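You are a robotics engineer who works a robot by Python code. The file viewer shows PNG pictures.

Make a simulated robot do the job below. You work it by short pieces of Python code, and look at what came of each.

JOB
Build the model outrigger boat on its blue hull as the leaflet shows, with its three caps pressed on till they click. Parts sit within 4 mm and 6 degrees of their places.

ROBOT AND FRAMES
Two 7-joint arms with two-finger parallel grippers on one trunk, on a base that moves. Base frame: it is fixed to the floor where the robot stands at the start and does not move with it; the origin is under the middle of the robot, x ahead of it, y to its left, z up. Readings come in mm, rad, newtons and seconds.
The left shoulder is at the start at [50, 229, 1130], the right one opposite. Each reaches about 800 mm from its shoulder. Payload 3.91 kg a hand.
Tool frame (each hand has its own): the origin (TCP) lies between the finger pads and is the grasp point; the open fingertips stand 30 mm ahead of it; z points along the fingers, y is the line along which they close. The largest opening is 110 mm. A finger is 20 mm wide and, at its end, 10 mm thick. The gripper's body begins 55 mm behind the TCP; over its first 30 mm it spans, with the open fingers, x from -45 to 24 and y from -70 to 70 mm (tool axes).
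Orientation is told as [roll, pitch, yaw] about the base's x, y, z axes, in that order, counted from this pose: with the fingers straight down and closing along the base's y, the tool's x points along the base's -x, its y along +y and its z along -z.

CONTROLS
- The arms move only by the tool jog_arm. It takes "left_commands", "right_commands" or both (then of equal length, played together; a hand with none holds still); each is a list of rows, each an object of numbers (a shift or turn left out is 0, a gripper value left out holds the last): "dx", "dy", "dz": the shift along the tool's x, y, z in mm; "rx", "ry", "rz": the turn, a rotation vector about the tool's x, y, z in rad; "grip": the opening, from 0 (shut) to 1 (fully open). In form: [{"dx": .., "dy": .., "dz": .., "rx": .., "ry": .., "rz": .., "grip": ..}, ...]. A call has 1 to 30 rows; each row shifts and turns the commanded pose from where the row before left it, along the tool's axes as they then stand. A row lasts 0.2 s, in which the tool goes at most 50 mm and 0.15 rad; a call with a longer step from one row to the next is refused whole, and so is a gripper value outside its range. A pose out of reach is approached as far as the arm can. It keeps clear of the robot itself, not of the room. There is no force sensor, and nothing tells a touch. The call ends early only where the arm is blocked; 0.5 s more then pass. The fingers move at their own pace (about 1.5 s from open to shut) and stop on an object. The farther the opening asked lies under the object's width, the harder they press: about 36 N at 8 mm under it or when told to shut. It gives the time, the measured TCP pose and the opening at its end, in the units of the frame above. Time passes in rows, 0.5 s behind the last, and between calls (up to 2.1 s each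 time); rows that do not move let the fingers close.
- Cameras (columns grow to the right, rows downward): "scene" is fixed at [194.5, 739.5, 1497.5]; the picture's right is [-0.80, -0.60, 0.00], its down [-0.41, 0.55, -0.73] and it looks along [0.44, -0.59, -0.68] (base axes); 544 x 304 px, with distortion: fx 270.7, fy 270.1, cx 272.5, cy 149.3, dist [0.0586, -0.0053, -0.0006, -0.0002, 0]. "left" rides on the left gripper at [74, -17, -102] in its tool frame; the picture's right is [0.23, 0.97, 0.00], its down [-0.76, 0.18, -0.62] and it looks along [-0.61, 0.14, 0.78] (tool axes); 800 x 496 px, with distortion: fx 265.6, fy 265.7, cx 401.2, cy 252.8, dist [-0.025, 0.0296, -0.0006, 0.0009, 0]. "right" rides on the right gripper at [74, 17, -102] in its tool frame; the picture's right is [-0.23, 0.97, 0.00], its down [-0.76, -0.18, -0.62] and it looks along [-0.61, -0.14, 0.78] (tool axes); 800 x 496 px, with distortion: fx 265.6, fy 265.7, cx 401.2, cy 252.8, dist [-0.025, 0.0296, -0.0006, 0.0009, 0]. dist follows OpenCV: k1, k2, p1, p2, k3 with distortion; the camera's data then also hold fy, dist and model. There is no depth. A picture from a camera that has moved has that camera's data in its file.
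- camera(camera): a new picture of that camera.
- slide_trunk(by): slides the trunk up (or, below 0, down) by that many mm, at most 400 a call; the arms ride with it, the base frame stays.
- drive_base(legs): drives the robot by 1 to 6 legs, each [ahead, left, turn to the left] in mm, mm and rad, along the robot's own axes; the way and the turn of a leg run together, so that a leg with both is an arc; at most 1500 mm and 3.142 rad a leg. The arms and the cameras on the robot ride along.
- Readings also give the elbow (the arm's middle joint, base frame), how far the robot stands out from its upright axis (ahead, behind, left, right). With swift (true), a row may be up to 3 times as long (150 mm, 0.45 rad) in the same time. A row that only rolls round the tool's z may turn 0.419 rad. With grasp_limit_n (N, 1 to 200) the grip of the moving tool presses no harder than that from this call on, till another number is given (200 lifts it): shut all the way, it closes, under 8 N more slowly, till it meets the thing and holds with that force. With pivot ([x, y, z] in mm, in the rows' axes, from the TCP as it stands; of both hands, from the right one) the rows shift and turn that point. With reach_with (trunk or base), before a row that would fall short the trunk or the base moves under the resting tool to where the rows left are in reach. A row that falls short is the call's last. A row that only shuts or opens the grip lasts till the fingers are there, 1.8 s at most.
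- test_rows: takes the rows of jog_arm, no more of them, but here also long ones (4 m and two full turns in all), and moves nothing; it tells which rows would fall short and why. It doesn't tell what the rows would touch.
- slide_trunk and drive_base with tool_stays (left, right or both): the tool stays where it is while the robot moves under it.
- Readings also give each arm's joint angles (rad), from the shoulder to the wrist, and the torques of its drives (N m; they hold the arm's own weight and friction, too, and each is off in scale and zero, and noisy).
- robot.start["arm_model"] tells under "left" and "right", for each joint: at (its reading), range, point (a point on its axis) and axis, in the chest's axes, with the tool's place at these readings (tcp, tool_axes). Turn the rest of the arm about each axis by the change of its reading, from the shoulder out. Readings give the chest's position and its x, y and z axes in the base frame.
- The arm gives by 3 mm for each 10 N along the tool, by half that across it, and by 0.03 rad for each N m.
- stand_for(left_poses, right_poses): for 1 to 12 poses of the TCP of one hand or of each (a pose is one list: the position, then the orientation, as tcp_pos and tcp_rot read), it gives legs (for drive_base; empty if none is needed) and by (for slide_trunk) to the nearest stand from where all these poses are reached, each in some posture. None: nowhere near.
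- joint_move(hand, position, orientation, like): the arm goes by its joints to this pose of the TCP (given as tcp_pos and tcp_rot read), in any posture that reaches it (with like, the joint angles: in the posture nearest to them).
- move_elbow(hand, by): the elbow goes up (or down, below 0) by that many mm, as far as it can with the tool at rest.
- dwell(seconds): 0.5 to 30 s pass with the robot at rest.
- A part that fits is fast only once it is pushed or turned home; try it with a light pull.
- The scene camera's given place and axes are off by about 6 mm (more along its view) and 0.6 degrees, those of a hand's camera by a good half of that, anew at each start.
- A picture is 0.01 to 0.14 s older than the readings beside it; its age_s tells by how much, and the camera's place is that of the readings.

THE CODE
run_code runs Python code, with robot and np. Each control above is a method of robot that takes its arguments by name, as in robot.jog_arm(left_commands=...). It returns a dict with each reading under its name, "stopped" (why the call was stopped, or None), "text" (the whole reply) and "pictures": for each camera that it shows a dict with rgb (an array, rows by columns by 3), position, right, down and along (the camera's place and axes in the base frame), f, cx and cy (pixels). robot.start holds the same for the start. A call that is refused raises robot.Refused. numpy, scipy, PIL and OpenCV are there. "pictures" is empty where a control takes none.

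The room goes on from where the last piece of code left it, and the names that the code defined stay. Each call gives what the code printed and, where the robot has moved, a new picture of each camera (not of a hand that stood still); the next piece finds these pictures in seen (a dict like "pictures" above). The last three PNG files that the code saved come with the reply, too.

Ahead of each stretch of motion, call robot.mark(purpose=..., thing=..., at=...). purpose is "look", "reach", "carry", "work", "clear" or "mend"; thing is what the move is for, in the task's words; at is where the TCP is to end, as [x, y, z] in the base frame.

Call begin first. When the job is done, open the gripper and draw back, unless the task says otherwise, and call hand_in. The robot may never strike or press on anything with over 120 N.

Request:
begin()

```text
The code runs in /workdir/runs/start0.
t: 0.0
left_tcp_pos: [310.4, 166.9, 1114.9]
left_tcp_rot: [0.0, 0.0, 0.002]
left_gripper_width: 110.0
left_joint angles: [2.061, 0.86, -1.457, 2.171, 2.119, -1.772, 1.389]
left_joint torques: [10.14, -3.25, 6.72, -3.86, 0.05, 0.16, -0.01]
left_elbow: [240.7, 451.8, 1234.4]
right_tcp_pos: [337.6, -99.2, 1104.8]
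right_tcp_rot: [0.001, 0.0, 0.0]
right_gripper_width: 109.9
right_joint angles: [1.646, 0.522, -1.073, 2.03, -1.251, 2.011, -1.545]
right_joint torques: [10.42, -0.01, 6.2, -1.52, -0.2, 0.02, 0.0]
right_elbow: [327.9, -367.7, 1160.7]
trunk travel left (down, up): [-350.0, 153.0]
robot x, y, heading: [1.2, -0.7, -0.001]
stands out: [395.0, 295.0, 512.0, 436.0]
chest position: [-0.2, -0.3, 1129.6]
chest axes: [[1.0, 0.0, 0.0], [0.0, 1.0, 0.0], [0.0, 0.0, 1.0]]
at 0 s; pictures: scene, right, left
```

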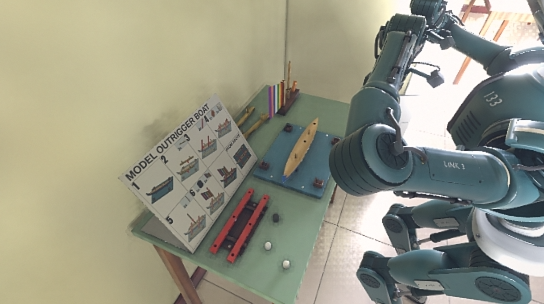

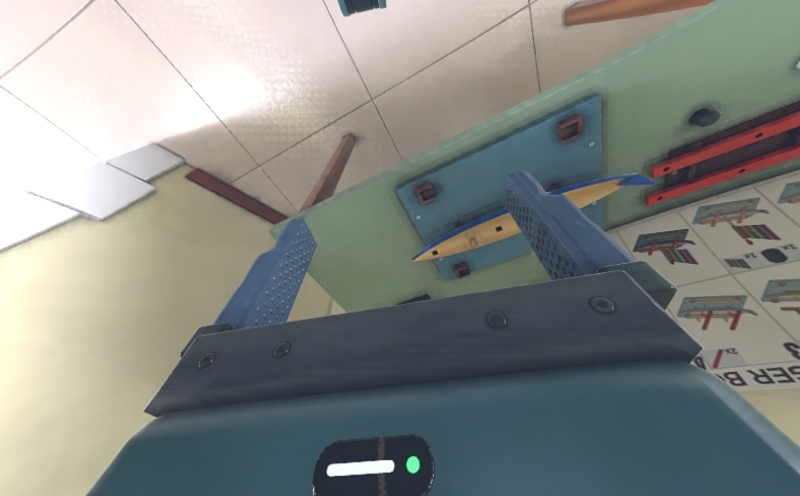

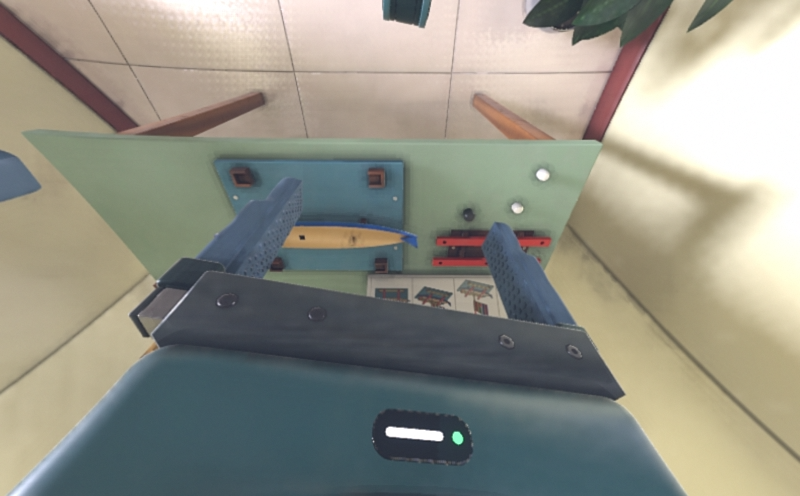

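```python
import cv2, json
from PIL import Image
S=robot.start
print([k for k in S])
print(S['text'])
print(json.dumps(S['arm_model'],default=lambda o:np.asarray(o).tolist()))
for k,p in S['pictures'].items():
    print(k,{a:(b if a!='rgb' else b.shape) for a,b in p.items()})
def crop(p,x0,y0,x1,y1,s,name,rot=0):
    im=(p['rgb'] if isinstance(p,dict) else p)[y0:y1,x0:x1]
    im=cv2.resize(im,None,fx=s,fy=s,interpolation=cv2.INTER_CUBIC)
    if rot: im=np.ascontiguousarray(np.rot90(im,rot))
    Image.fromarray(im).save(name)
P0=S['pictures']
crop(P0['scene'],110,85,270,260,7,'a.png')
crop(P0['scene'],230,50,360,210,7,'b.png')
crop(P0['right'],560,90,800,400,4,'c.png',2)
```

```text
['stopped', 'text', 't', 'left_tcp_pos', 'left_tcp_rot', 'left_gripper_width', 'left_joint angles', 'left_joint torques', 'left_elbow', 'right_tcp_pos', 'right_tcp_rot', 'right_gripper_width', 'right_joint angles', 'right_joint torques', 'right_elbow', 'trunk travel left (down, up)', 'robot x, y, heading', 'stands out', 'chest position', 'chest axes', 'pictures', 'arm_model']
t: 0.0
left_tcp_pos: [310.4, 166.9, 1114.9]
left_tcp_rot: [0.0, 0.0, 0.002]
left_gripper_width: 110.0
left_joint angles: [2.061, 0.86, -1.457, 2.171, 2.119, -1.772, 1.389]
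left_joint torques: [10.14, -3.25, 6.72, -3.86, 0.05, 0.16, -0.01]
left_elbow: [240.7, 451.8, 1234.4]
right_tcp_pos: [337.6, -99.2, 1104.8]
right_tcp_rot: [0.001, 0.0, 0.0]
right_gripper_width: 109.9
right_joint angles: [1.646, 0.522, -1.073, 2.03, -1.251, 2.011, -1.545]
right_joint torques: [10.42, -0.01, 6.2, -1.52, -0.2, 0.02, 0.0]
right_elbow: [327.9, -367.7, 1160.7]
trunk travel left (down, up): [-350.0, 153.0]
robot x, y, heading: [1.2, -0.7, -0.001]
stands out: [395.0, 295.0, 512.0, 436.0]
chest position: [-0.2, -0.3, 1129.6]
chest axes: [[1.0, 0.0, 0.0], [0.0, 1.0, 0.0], [0.0, 0.0, 1.0]]
{"left": {"at": [2.06123, 0.85957, -1.45787, 2.17189, 2.11866, -1.77203, 1.38911], "range": [[-1.15192, 2.96706], [-0.40143, 2.56563], [-2.56563, 2.56563], [0.03491, 2.51327], [-2.86234, 2.86234], [-2.00713, 2.00713], [-3.00197, 3.00197]], "point": [[50.0, 164.6, 0.0], [50.0, 229.0, 0.0], [103.6, 299.5, 28.6], [240.7, 450.9, 104.4], [274.2, 363.6, 133.8], [310.6, 167.0, 174.7], [310.6, 167.0, 119.7]], "axis": [[0.0, -1.0, 0.0], [-0.471, 0.0, 0.8821], [-0.5758, -0.7576, -0.3074], [0.5433, -0.0735, -0.8363], [-0.1783, 0.9633, -0.2005], [-0.9833, -0.1819, 0.0001], [0.0, 0.0007, 1.0]], "slides": [false, false, false, false, false, false, false], "tcp": [310.6, 166.9, -15.3], "tool_axes": [[-1.0, -0.0012, 0.0], [-0.0012, 1.0, -0.0007], [0.0, -0.0007, -1.0]]}, "right": {"at": [1.64602, 0.52133, -1.07355, 2.02912, -1.2521, 2.00992, -1.54444], "range": [[-1.15192, 2.96706], [-0.40143, 2.56563], [-2.56563, 2.56563], [0.03491, 2.51327], [-2.86234, 2.86234], [-2.00713, 2.00713], [-3.00197, 3.00197]], "point": [[50.0, -164.6, 0.0], [50.0, -229.0, 0.0], [130.4, -275.3, 6.1], [326.1, -368.1, 30.4], [342.9, -283.5, 77.1], [338.1, -99.2, 164.2], [338.1, -99.0, 109.2]], "axis": [[0.0, -1.0, 0.0],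 [0.0752, 0.0, -0.9972], [0.8647, -0.498, 0.0652], [-0.303, -0.4137, 0.8585], [-0.0234, 0.9038, 0.4272], [-0.9997, -0.0258, -0.0003], [0.0002, 0.0023, -1.0]], "slides": [false, false, false, false, false, false, false], "tcp": [338.2, -98.7, -25.8], "tool_axes": [[-1.0, 0.0006, -0.0002], [0.0006, 1.0, 0.0023], [0.0002, 0.0023, -1.0]]}}
scene {'position': array([ 194.5,  739.5, 1497.5]), 'right': array([-0.8033, -0.5956,  0.    ]), 'down': array([-0.4051,  0.5464, -0.733 ]), 'along': array([ 0.4366, -0.5889, -0.6802]), 'f': 270.7, 'cx': 272.5, 'cy': 149.3, 'fy': 270.1, 'dist': array([ 0.0586, -0.0053, -0.0006, -0.0002,  0.    ]), 'model': 'radial', 'age_s': 0.029, 'rgb': (304, 544, 3)}
right {'position': array([ 262.7,  -81.5, 1204.8]), 'right': array([0.2276, 0.9737, 0.002 ]), 'down': array([ 0.7615, -0.1794,  0.6229]), 'along': array([ 0.6069, -0.1402, -0.7823]), 'f': 265.6, 'cx': 401.2, 'cy': 252.8, 'fy': 265.7, 'dist': array([-0.025 ,  0.0296, -0.0006,  0.0009,  0.    ]), 'model': 'radial', 'age_s': 0.026, 'rgb': (496, 800, 3)}
left {'position': array([ 236.8,  149.7, 1217. ]), 'right': array([-2.292e-01,  9.734e-01, -2.000e-04]), 'down': array([0.7616, 0.1794, 0.6228]), 'along': array([ 0.6063,  0.1426, -0.7824]), 'f': 265.6, 'cx': 401.2, 'cy': 252.8, 'fy': 265.7, 'dist': array([-0.025 ,  0.0296, -0.0006,  0.0009,  0.    ]), 'model': 'radial', 'age_s': 0.037, 'rgb': (496, 800, 3)}
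at 0 s; pictures: a.png, b.png, c.png
```

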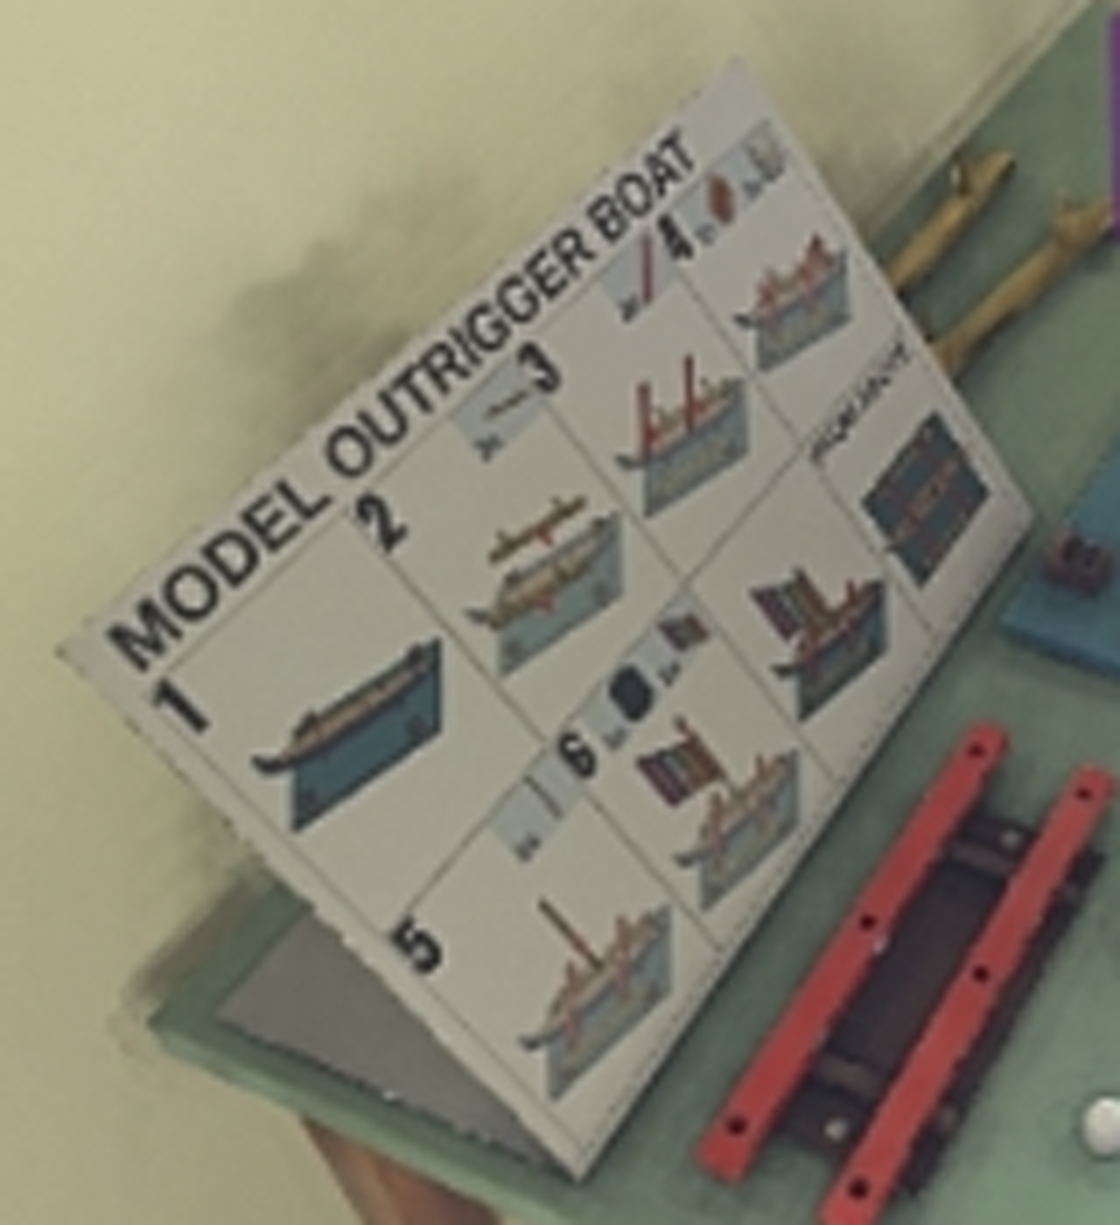

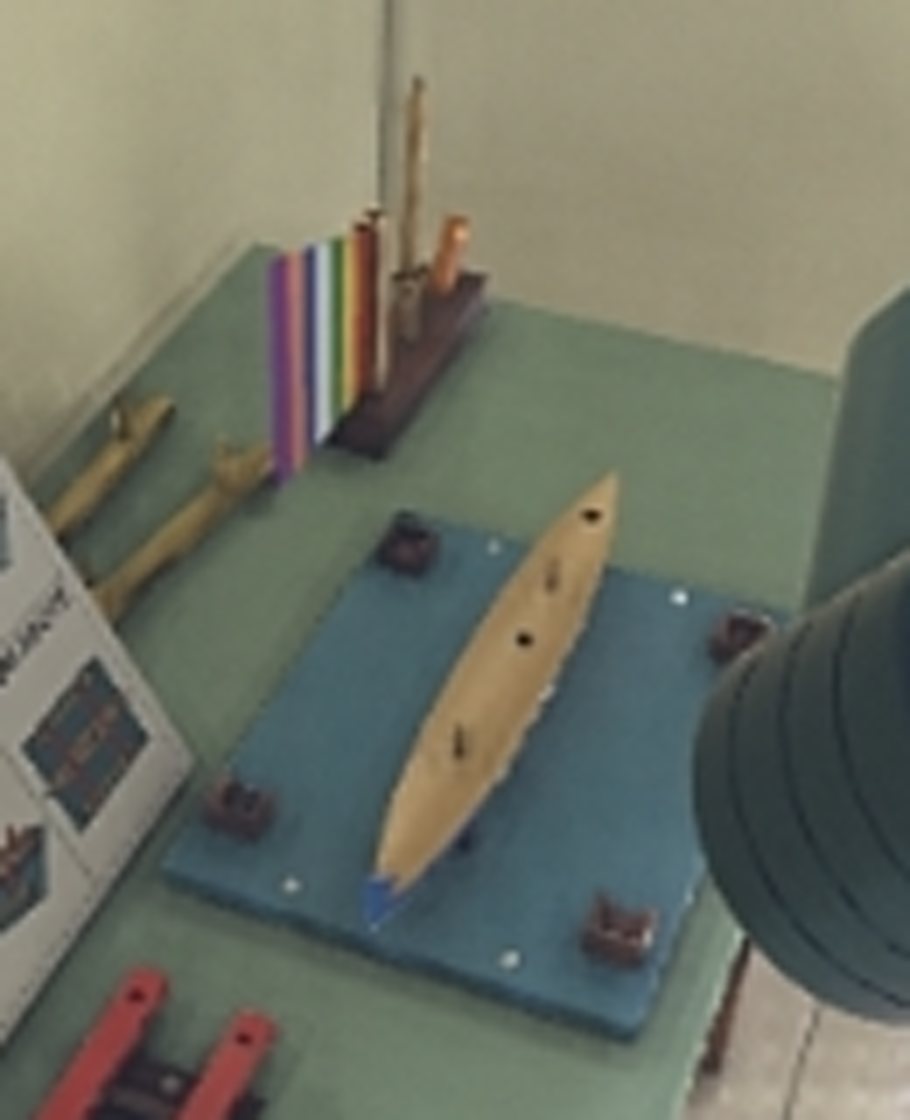

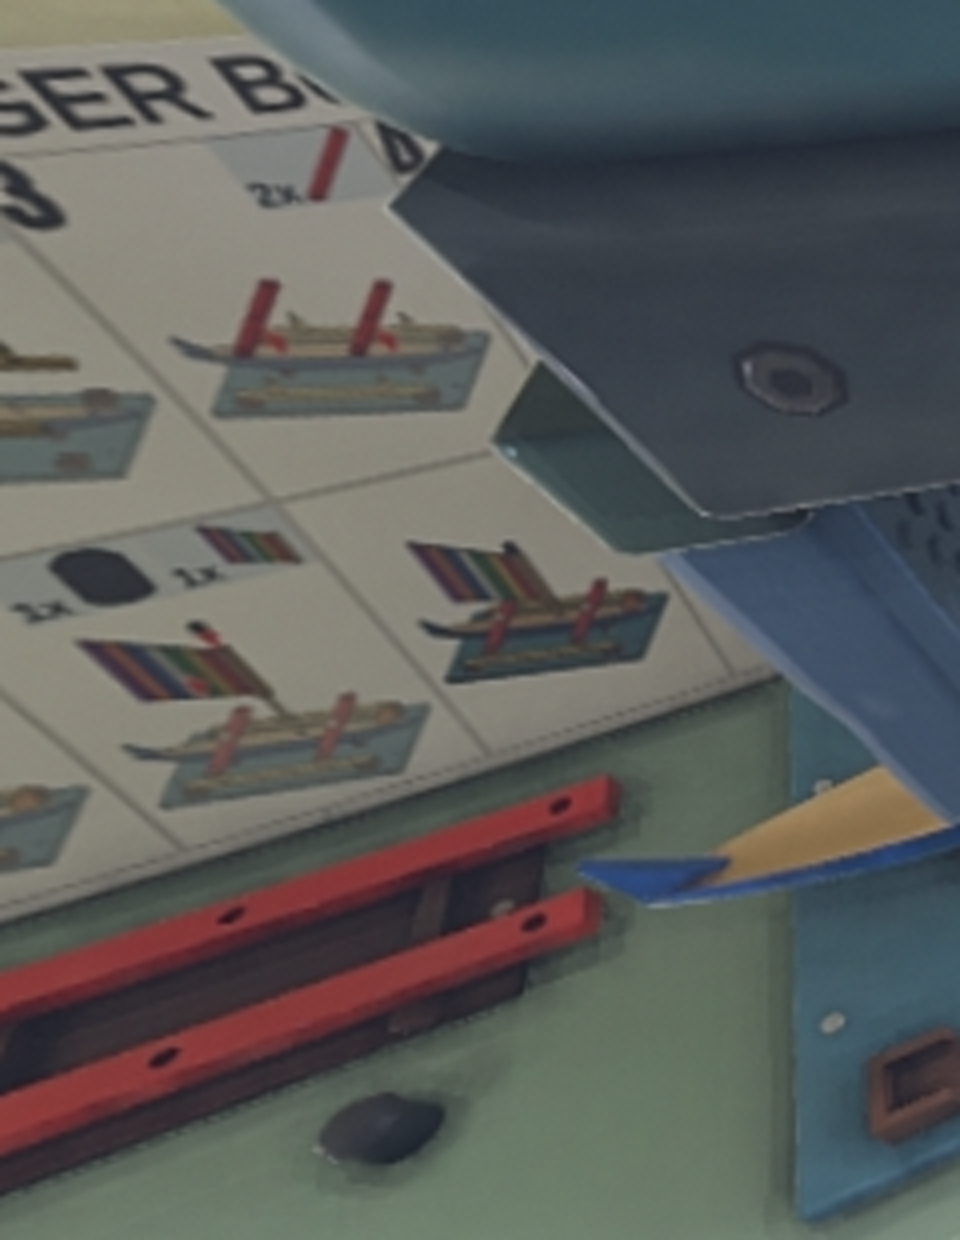

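```python
from scipy.spatial.transform import Rotation as Rot
from scipy.optimize import least_squares
np.set_printoptions(precision=3,suppress=True,linewidth=160)
def Kof(p): return np.array([[p['f'],0,p['cx']],[0,p['fy'],p['cy']],[0,0,1.]])
def Rof(p):
    M=np.array([p['right'],p['down'],p['along']]).T
    u,s,vt=np.linalg.svd(M); return u@vt
def ray(p,uv):
    n=cv2.undistortPointsIter(np.array([[uv]],float),Kof(p),np.array(p['dist']),None,None,(cv2.TERM_CRITERIA_COUNT|cv2.TERM_CRITERIA_EPS,100,1e-9))[0,0]
    d=Rof(p)@np.array([n[0],n[1],1.]); return np.array(p['position'],float),d/np.linalg.norm(d)
def proj(p,X):
    X=np.atleast_2d(np.array(X,float)); Xc=(X-p['position'])@Rof(p)
    uv=cv2.projectPoints(Xc,np.zeros(3),np.zeros(3),Kof(p),np.array(p['dist']))[0][:,0]
    return uv
def onz(p,uv,z):
    o,d=ray(p,uv); return o+d*(z-o[2])/d[2]
def tri(*obs):
    A=np.zeros((3,3));b=np.zeros(3);rs=[]
    for p,uv in obs:
        o,d=ray(p,uv);M=np.eye(3)-np.outer(d,d);A+=M;b+=M@o;rs.append((o,M))
    X=np.linalg.solve(A,b)
    return X,[round(float(np.linalg.norm(M@(X-o))),1) for o,M in rs]
def gcrop(p,x0,y0,x1,y1,s,name,step=10,gain=1.0,pts=None):
    im=(p['rgb'] if isinstance(p,dict) else p)[y0:y1,x0:x1]
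    im=cv2.resize(im,None,fx=s,fy=s,interpolation=cv2.INTER_CUBIC)
    im=np.clip(im.astype(float)*gain,0,255).astype(np.uint8)
    for x in range((x0+step-1)//step*step,x1,step):
        X=int((x-x0+.5)*s); cv2.line(im,(X,0),(X,8),(255,255,0),1); cv2.putText(im,str(x),(X-12,20),0,.38,(255,255,0),1)
    for y in range((y0+step-1)//step*step,y1,step):
        Y=int((y-y0+.5)*s); cv2.line(im,(0,Y),(8,Y),(255,255,0),1); cv2.putText(im,str(y),(10,Y+4),0,.38,(255,255,0),1)
    if pts is not None:
        for u,v in pts:
            cv2.drawMarker(im,(int((u-x0+.5)*s),int((v-y0+.5)*s)),(0,255,0),cv2.MARKER_CROSS,9,1)
    Image.fromarray(im).save(name)
gcrop(P0['left'],200,140,580,290,4,'a.png',20)
gcrop(P0['right'],380,80,800,300,4,'b.png',20)
gcrop(P0['scene'],200,50,350,280,6,'c.png',10)
```

```text
at 0 s; pictures: a.png, b.png, c.png
```

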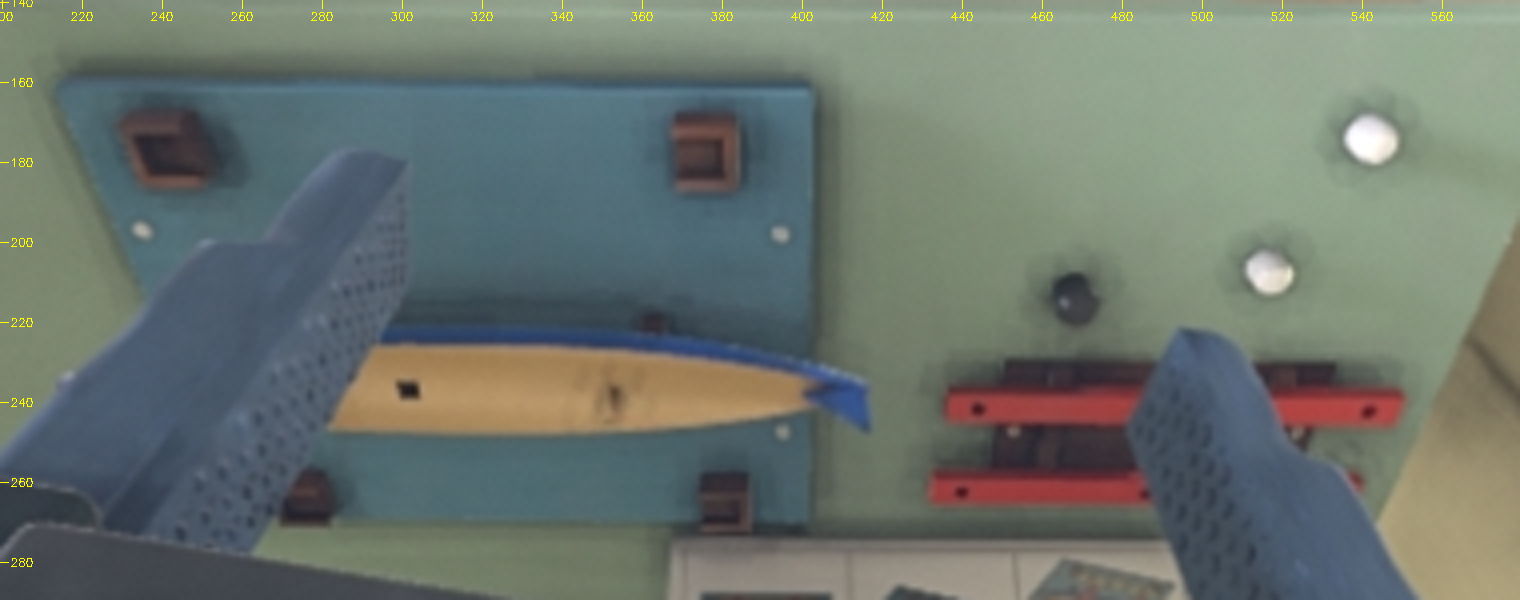

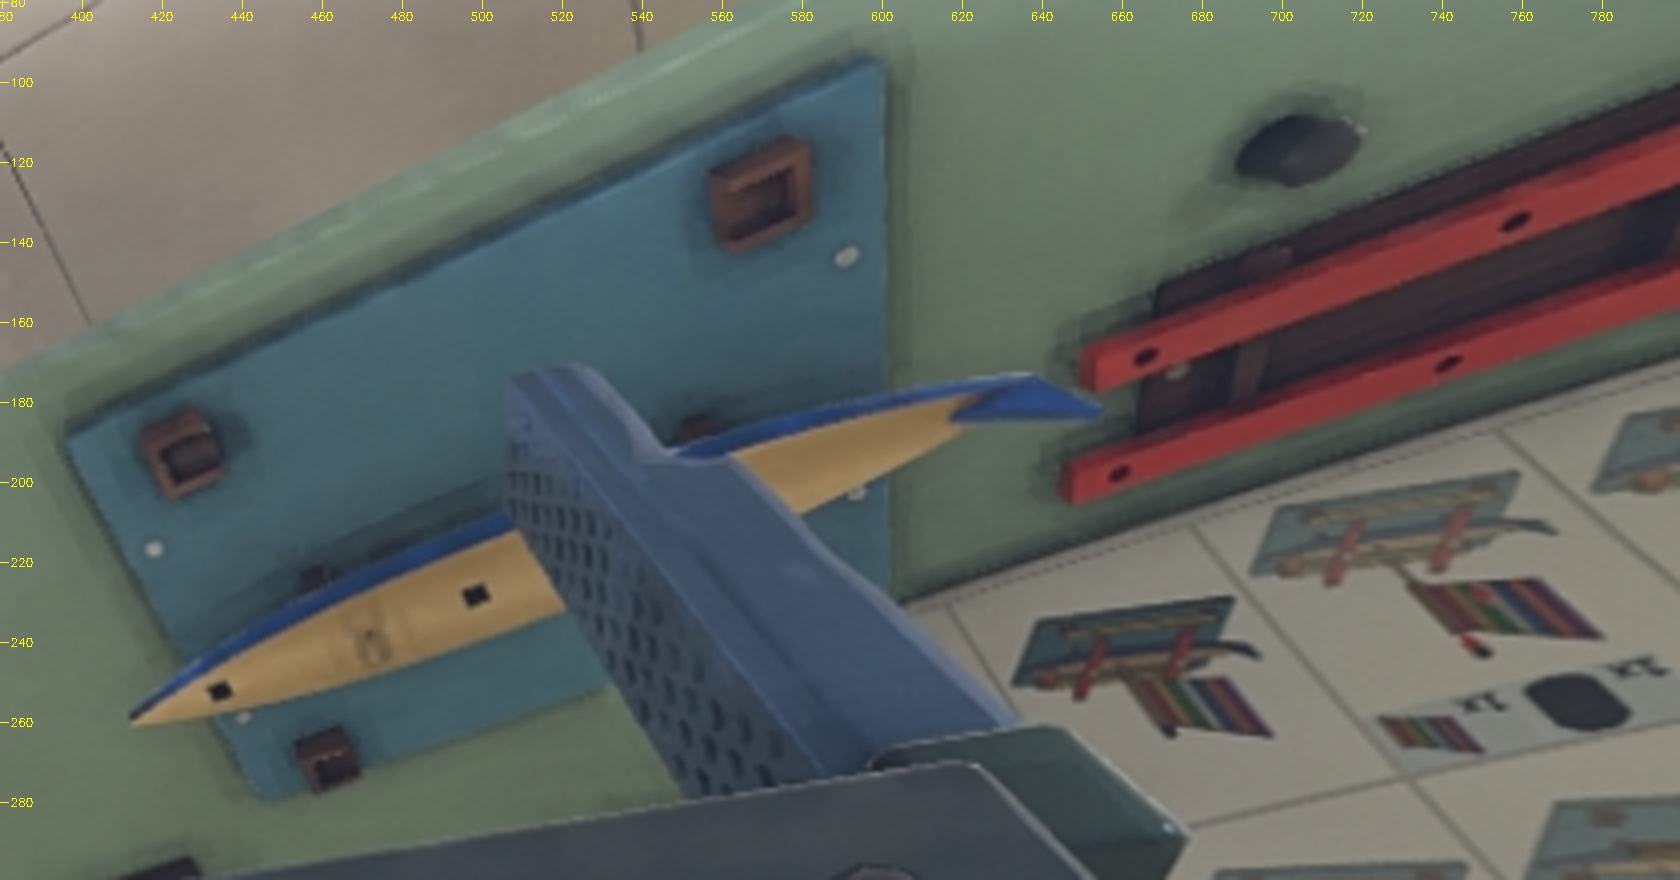

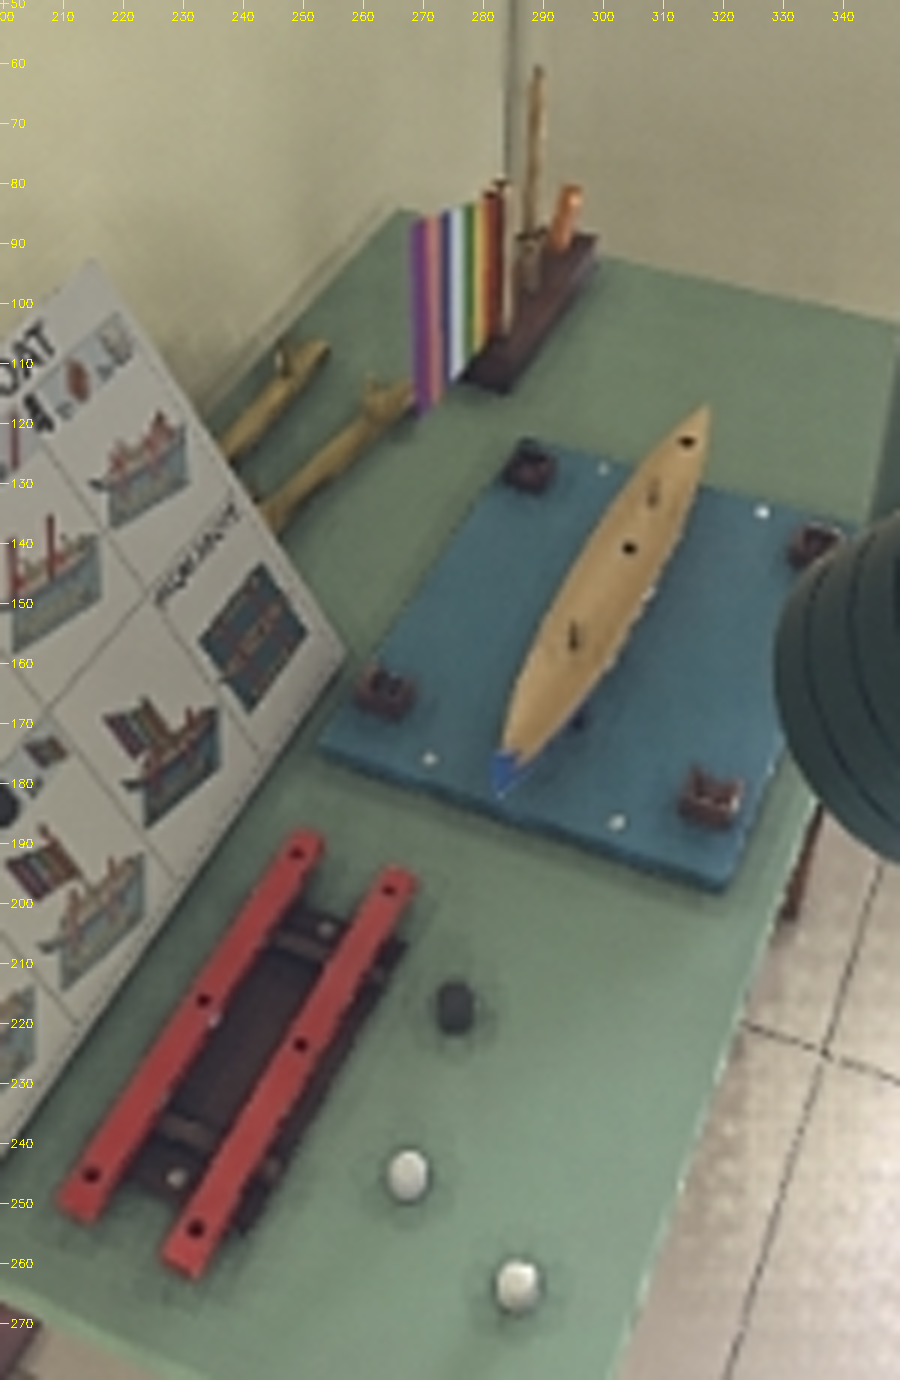

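```python
sc,L,R=P0['scene'],P0['left'],P0['right']
obs0={
'screw_nl':[(sc,(302.3,186.5)),(L,(394.5,198)),(R,(591,143.6))],
'screw_nr':[(sc,(326.5,134.8)),(L,(235,197)),(R,(417.8,216.7))],
'screw_fl':[(sc,(271,176)),(L,(395.2,247.3)),(R,(593.5,202.5))],
'screw_fr':[(sc,(300,127.5)),(R,(440.2,258.8))],
'masthole':[(sc,(304.3,141)),(L,(301.5,236.8)),(R,(498.3,228.2))],
'sternhole':[(sc,(313.9,123)),(R,(434.2,252.2))],
'b1_r':[(sc,(264.3,197.8)),(L,(444,241.6)),(R,(666,168.3))],
'b1_m':[(sc,(249.6,223.6)),(R,(758.5,134.6))],
'b1_l':[(sc,(232.3,254.2)),(L,(541.6,242.2))],
'b2_r':[(sc,(248.9,191.6)),(L,(440,262.5)),(R,(659.4,197.6))],
'b2_m':[(sc,(233.4,216.2)),(R,(741.8,170.2))],
'capk':[(sc,(275.3,217.3)),(L,(468.2,214)),(R,(704,117))],
'capw1':[(sc,(267.4,245.3)),(L,(516.7,207.3))],
'capw2':[(sc,(285.6,263.6)),(L,(542.2,174))],
'sock_nl':[(sc,(318,180.5)),(L,(376,179)),(R,(570.5,129.5))],
'sock_nr':[(sc,(335.5,139)),(L,(240.5,177.5)),(R,(424,195))],
'sock_fr':[(sc,(288,126)),(R,(461,270.5))],
'sock_fl':[(sc,(263.5,163.5)),(L,(381,267))],
'bowtip':[(L,(417,247)),(R,(655,182))],
'stern':[(sc,(317.3,117)),(R,(412,259.5))],
}
for k,o in obs0.items(): print(k,*tri(*o))
```

```text
screw_nl [466.348 191.322 756.489] [5.4, 0.8, 5.8]
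screw_nr [ 535.753 -109.663  754.839] [4.4, 1.9, 3.8]
screw_fl [582.489 218.47  756.424] [6.1, 1.2, 5.6]
screw_fr [651.505 -82.929 757.353] [4.4, 4.4]
masthole [563.769  30.355 803.501] [4.6, 0.9, 3.8]
sternhole [592.402 -91.826 803.588] [4.2, 4.2]
b1_r [537.279 314.451 765.007] [6.9, 1.5, 6.9]
b1_m [513.801 417.862 765.218] [6.9, 6.9]
b1_l [496.298 517.76  761.773] [2.9, 2.9]
b2_r [595.327 325.095 764.362] [6.9, 1.7, 6.7]
b2_m [571.222 428.314 765.649] [6.8, 6.8]
capk [469.725 344.92  751.733] [6.3, 2.2, 6.5]
capw1 [437.949 432.912 747.8  ] [2.8, 2.8]
capw2 [364.844 444.876 747.429] [2.9, 2.9]
sock_nl [430.233 148.547 772.252] [6.0, 1.2, 6.2]
sock_nr [485.162 -88.385 769.859] [5.8, 4.0, 4.0]
sock_fr [687.15  -42.856 771.393] [6.9, 6.9]
sock_fl [637.399 195.633 770.657] [3.6, 3.6]
bowtip [507.027 242.47  838.636] [2.9, 2.9]
stern [ 602.097 -137.82   802.648] [4.7, 4.7]
at 0 s; pictures: none, as the robot has not moved
```

```python
for n,uv in dict(lf_br=(257,158),lf_bl=(193,254),tab_fr=(266,84.5),tab_fl=(131,231),stand_a=(283,115),stand_b=(299,92),stand_c=(277,113)).items():
    print(n,onz(sc,uv,740))
for n,uv in dict(fl1_end=(254,107),fl1_peg=(247,111),fl1_b=(237,124),fl2_peg=(262.5,117),fl2_b=(244,135)).items():
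    print(n,onz(sc,uv,755))
print(onz(L,(367,274),740),onz(L,(490,274),740))
print(onz(L,(25,131),740),onz(L,(602,142),740))
# leaflet top corners
br=onz(sc,(257,158),740);bl=onz(sc,(193,254),740)
e=(br-bl)/np.linalg.norm(br-bl)
for uv,b in (((215,93),br),((118,177),bl)):
    o,d=ray(sc,uv); t=((b-o)@e)/(d@e); print('top',o+t*d)
gcrop(L,0,120,260,400,4,'a.png',20)
gcrop(R,250,200,500,340,5,'b.png',20)
```

```text
lf_br [699.845 161.353 740.   ]
lf_bl [600.019 576.296 740.   ]
tab_fr [1023.43  -318.313  740.   ]
tab_fl [808.788 637.055 740.   ]
stand_a [ 783.81  -139.271  740.   ]
stand_b [ 834.616 -360.161  740.   ]
stand_c [ 816.348 -135.539  740.   ]
fl1_end [922.643 -92.27  755.   ]
fl1_peg [927.955 -46.438 755.   ]
fl1_b [898.117  57.318 755.   ]
fl2_peg [839.25  -52.502 755.   ]
fl2_b [822.488  96.923 755.   ]
[690.361 170.177 740.   ] [621.233 464.145 740.   ]
[ 502.309 -410.421  740.   ] [289.783 517.426 740.   ]
top [845.114 196.301 999.57 ]
top [ 741.08   610.232 1010.151]
at 0 s; pictures: a.png, b.png
```

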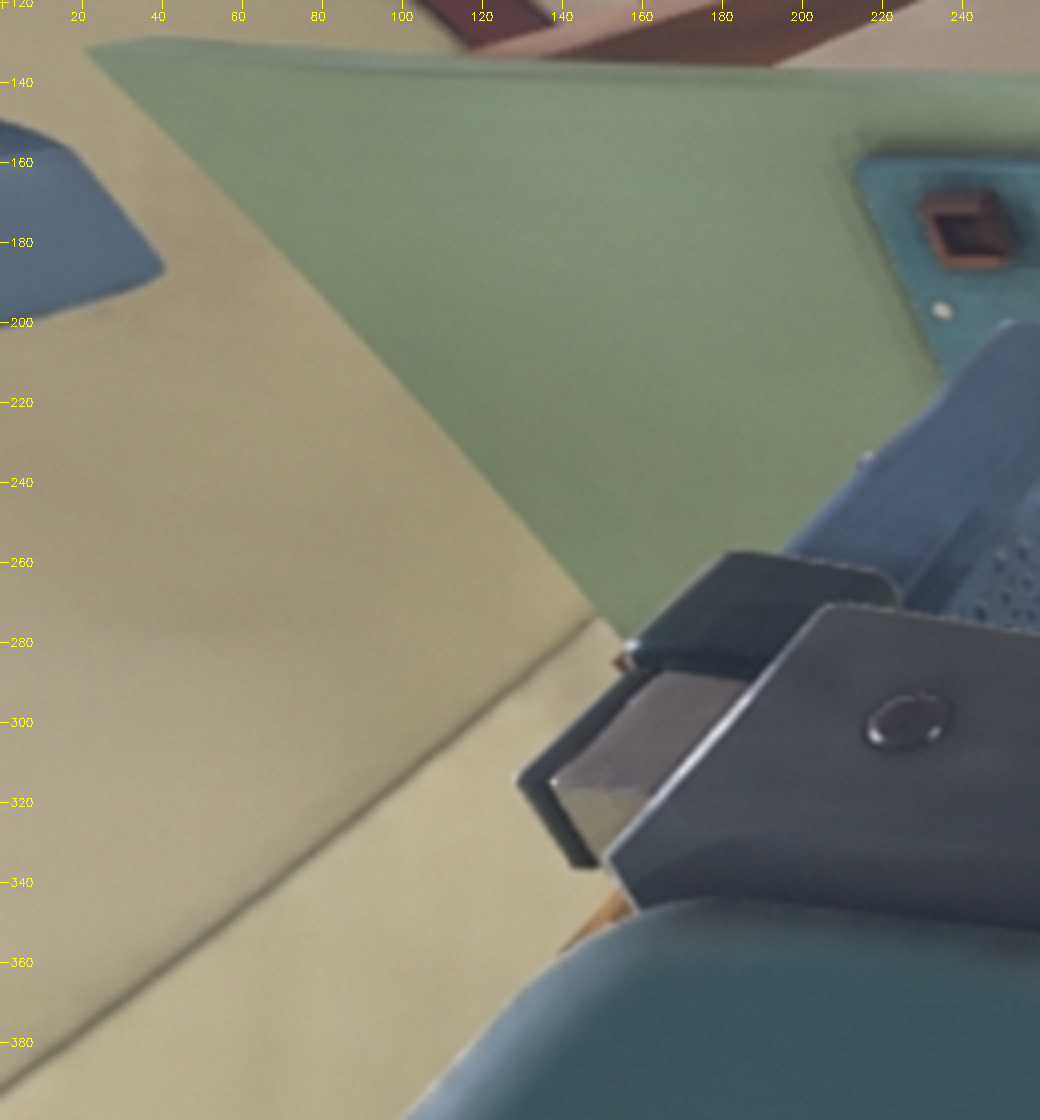

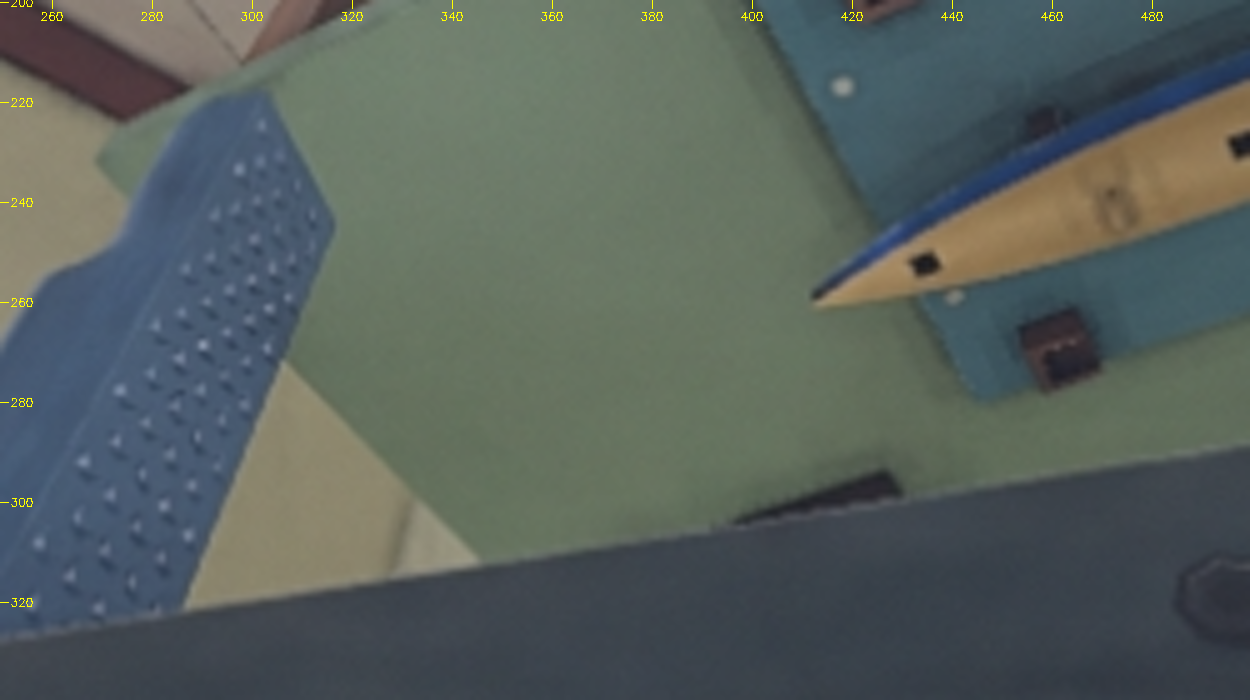

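```python
TH=np.radians(13.0)
def uvw(X):
    X=np.array(X,float); return X@Rot.from_euler('z',TH).as_matrix()
def xyz(U):
    U=np.array(U,float); return U@Rot.from_euler('z',TH).as_matrix().T
R0=np.diag([-1.,1,-1])
def Rm(rpy): return Rot.from_euler('xyz',rpy).as_matrix()@R0
def rpy(Rr): return Rot.from_matrix(Rr@R0).as_euler('xyz')
im=cv2.resize(sc['rgb'],None,fx=3,fy=3,interpolation=cv2.INTER_CUBIC)
for z,c in ((740,(255,0,0)),(1130,(255,255,0)),(0,(0,0,255))):
    for r in ((100,150,200) if z else (300,)):
        a=np.linspace(-1.2,2.2,40); pts=proj(sc,np.c_[r*np.cos(a),r*np.sin(a),z+0*a])
        cv2.polylines(im,[((pts+.5)*3).astype(np.int32)],False,c,1)
Image.fromarray(im).save('a.png')
print(tri((L,(406,26)),(R,(363,13))))
for uu in (810,890):
    print(robot.stand_for(right_poses=[list(xyz([uu,-110,775]))+[0,0,TH+np.pi/2]]))
```

```text
(array([ 361.906,  112.353, 3071.014]), [63.6, 63.6])
{'stopped': None, 'text': 'legs: [[225.0, 150.0, 0.0], [0.0, 0.0, 0.262]]\nby: -100.0', 'legs': [[225.0, 150.0, 0.0], [0.0, 0.0, 0.262]], 'by': -100.0, 'pictures': {}}
{'stopped': None, 'text': 'legs: [[225.0, -150.0, 0.0], [0.0, 0.0, 1.571]]\nby: -100.0', 'legs': [[225.0, -150.0, 0.0], [0.0, 0.0, 1.571]], 'by': -100.0, 'pictures': {}}
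at 0 s; pictures: scene, a.png
```

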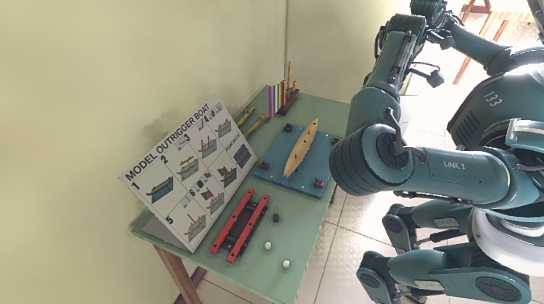

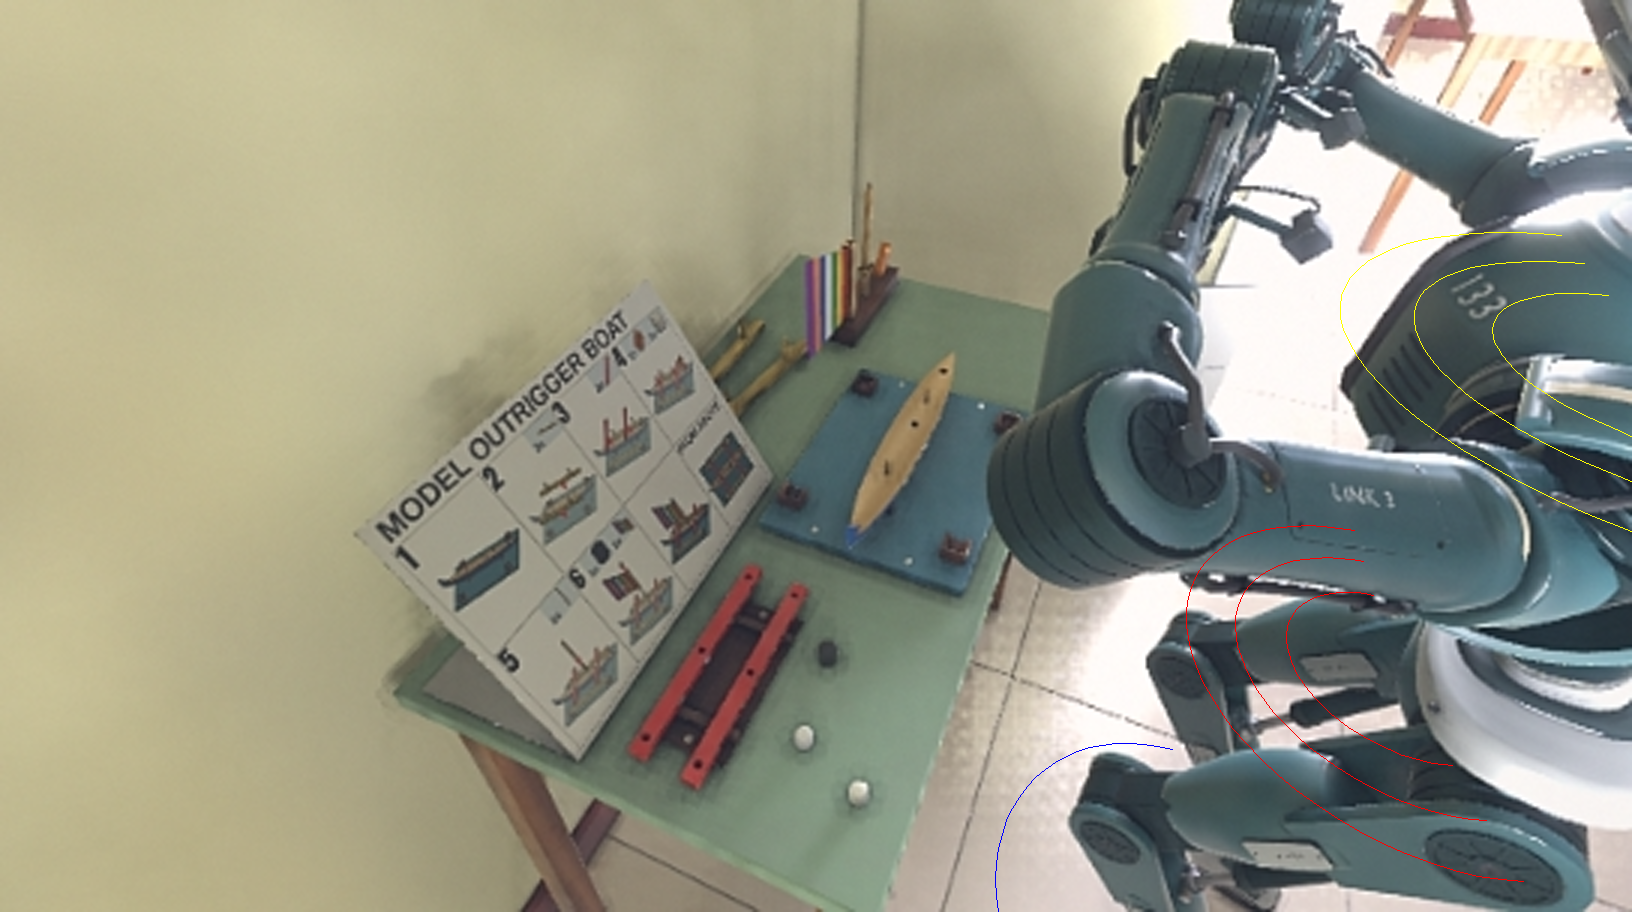

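```python
def adj(p,x):
    q=dict(p); Rr=Rof(p)@Rot.from_rotvec(x[3:6]).as_matrix()
    q['position']=np.array(p['position'])+Rof(p)@x[:3]; q['right'],q['down'],q['along']=Rr.T; return q
names=[k for k in obs0 if not k.startswith('sock') and k not in('capk',)]
X0=np.array([tri(*obs0[k])[0] for k in names])
def res(x):
    cams={id(sc):adj(sc,x[:6]),id(L):adj(L,x[6:12]),id(R):adj(R,x[12:18])}
    r=[x[:3]/4,x[3:6]/.007,x[6:9]/2,x[9:12]/.004,x[12:15]/2,x[15:18]/.004]
    for i,k in enumerate(names):
        for p,uv in obs0[k]: r.append((proj(cams[id(p)],x[18+3*i:21+3*i])[0]-uv)/.3)
    return np.concatenate(r)
s=least_squares(res,np.r_[np.zeros(18),X0.ravel()],loss='soft_l1')
print(s.x[:18].reshape(3,6),np.sqrt(np.mean(s.fun**2)))
for i,k in enumerate(names): print(k,uvw(s.x[18+3*i:21+3*i]))
sc1=adj(sc,s.x[:6])
for n,uv in dict(fl1_end=(254,107),fl1_peg=(247,111),fl1_b=(237,124),fl2_peg=(262.5,117),fl2_b=(244,135)).items():
    print(n,uvw(onz(sc1,uv,750)),uvw(onz(sc1,uv,765)))
for n,uv in dict(lf_br=(257,158),lf_bl=(193,254),tab_fr=(266,84.5),tab_fl=(131,231),stand_a=(283,115),stand_b=(299,92),stand_c=(277,113)).items():
    print(n,uvw(onz(sc1,uv,738)))
print('knee',tri((L,(406,26)),(sc1,(360,272))))
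AM=S['arm_model']
def fk(h,q,full=False):
    m=AM[h]; Rr=np.eye(3); t=np.zeros(3); pts=[]
    for i in range(7):
        a=np.array(m['axis'][i]); a=a/np.linalg.norm(a); p=np.array(m['point'][i]); pts.append(Rr@p+t)
        Ri=Rot.from_rotvec(a*(q[i]-m['at'][i])).as_matrix(); t=t+Rr@(p-Ri@p); Rr=Rr@Ri
    P=Rr@np.array(m['tcp'])+t; T=Rr@np.array(m['tool_axes']).T
    return (P,T,np.array(pts)) if full else (P,T)
def ik(h,P,T,q0):
    rg=np.array(AM[h]['range'])
    def f(q):
        p,t=fk(h,q); return np.r_[(p-P),300*Rot.from_matrix(t@T.T).as_rotvec(),0.5*(q-q0)]
    s=least_squares(f,np.clip(q0,rg[:,0]+.051,rg[:,1]-.051),bounds=(rg[:,0]+.05,rg[:,1]-.05))
    return s.x,np.linalg.norm(s.fun[:6])
for bu,cz in ((190,1030),(220,1030),(220,1000),(250,1000)):
  for U,tilt in (((810,-110,770),0),((890,-110,770),0),((890,-110,770),.3),((452,-90,790),0)):
    T=Rot.from_euler('y',-tilt).as_matrix()@Rm([0,0,np.pi/2])
    q,e=ik('right',np.array(U)-[bu,0,cz],T,np.array(AM['right']['at']))
    print(bu,cz,U,tilt,q,round(e,1))
```

```text
[[ 2.686  0.772 -0.217 -0.007 -0.001 -0.007]
 [ 0.777 -0.568 -2.021  0.001 -0.001 -0.   ]
 [ 0.252  1.382  3.724 -0.001 -0.004  0.007]] 0.44099615046356355
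screw_nl [498.916  81.094 751.279]
screw_nr [ 499.436 -230.798  747.76 ]
screw_fl [619.337  81.141 750.543]
screw_fr [ 619.156 -230.556  749.654]
masthole [558.816 -99.507 797.418]
sternhole [ 558.959 -225.504  796.716]
b1_r [596.33  185.714 759.636]
b1_m [597.133 291.167 759.346]
b1_l [597.217 395.655 758.951]
b2_r [655.992 182.877 758.613]
b2_m [656.084 288.227 759.297]
capw1 [521.268 325.83  744.866]
capw2 [452.147 353.881 745.076]
bowtip [557.379 123.218 829.601]
stern [ 557.928 -272.853  794.971]
fl1_end [ 874.4   -287.715  750.   ] [ 863.934 -268.358  765.   ]
fl1_peg [ 889.621 -244.434  750.   ] [ 878.849 -225.947  765.   ]
fl1_b [ 883.61 -137.62  750.  ] [ 872.959 -121.277  765.   ]
fl2_peg [ 802.465 -231.748  750.   ] [ 793.444 -213.515  765.   ]
fl2_b [819.116 -83.262 750.   ] [809.76 -68.01 765.  ]
lf_br [712.816   7.984 738.   ]
lf_bl [707.192 432.073 738.   ]
tab_fr [ 919.737 -522.554  738.   ]
tab_fl [922.646 446.018 738.   ]
stand_a [ 728.117 -300.412  738.   ]
stand_b [ 728.823 -524.042  738.   ]
stand_c [ 760.342 -303.578  738.   ]
knee (array([196.695, 153.104, 383.729]), [9.4, 9.4])
190 1030 (810, -110, 770) 0 [ 1.949  0.179 -2.516  1.642 -1.754  0.616 -2.952] 164.4
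190 1030 (890, -110, 770) 0 [ 1.873  0.158 -2.516  1.455 -1.817  0.565 -2.952] 204.8
190 1030 (890, -110, 770) 0.3 [ 1.844  0.154 -2.516  1.368 -1.958  0.543 -2.952] 134.3
190 1030 (452, -90, 790) 0 [ 1.325  0.596 -1.558  2.4   -1.8    1.635 -2.917] 0.0
220 1030 (810, -110, 770) 0 [ 1.976  0.187 -2.516  1.711 -1.732  0.63  -2.952] 149.5
220 1030 (890, -110, 770) 0 [ 1.902  0.166 -2.516  1.526 -1.793  0.586 -2.952] 189.5
220 1030 (890, -110, 770) 0.3 [ 1.879  0.165 -2.516  1.448 -1.935  0.57  -2.952] 119.1
220 1030 (452, -90, 790) 0 [ 1.601  0.525 -1.826  2.463 -1.734  1.403 -2.764] 5.5
220 1000 (810, -110, 770) 0 [ 2.045  0.189 -2.516  1.751 -1.696  0.635 -2.952] 155.7
220 1000 (890, -110, 770) 0 [ 1.965  0.169 -2.516  1.565 -1.76   0.596 -2.952] 194.9
220 1000 (890, -110, 770) 0.3 [ 1.945  0.17  -2.516  1.493 -1.903  0.583 -2.952] 124.6
220 1000 (452, -90, 790) 0 [ 1.702  0.522 -1.776  2.463 -1.591  1.4   -2.782] 9.3
250 1000 (810, -110, 770) 0 [ 2.074  0.197 -2.516  1.819 -1.673  0.644 -2.952] 141.3
250 1000 (890, -110, 770) 0 [ 1.995  0.177 -2.516  1.635 -1.735  0.613 -2.952] 180.1
250 1000 (890, -110, 770) 0.3 [ 1.982  0.181 -2.516  1.572 -1.878  0.605 -2.952] 110.0
250 1000 (452, -90, 790) 0 [ 1.966  0.354 -1.98   2.463 -1.476  1.136 -2.712] 28.7
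at 0 s; pictures: none, as the robot has not moved
```

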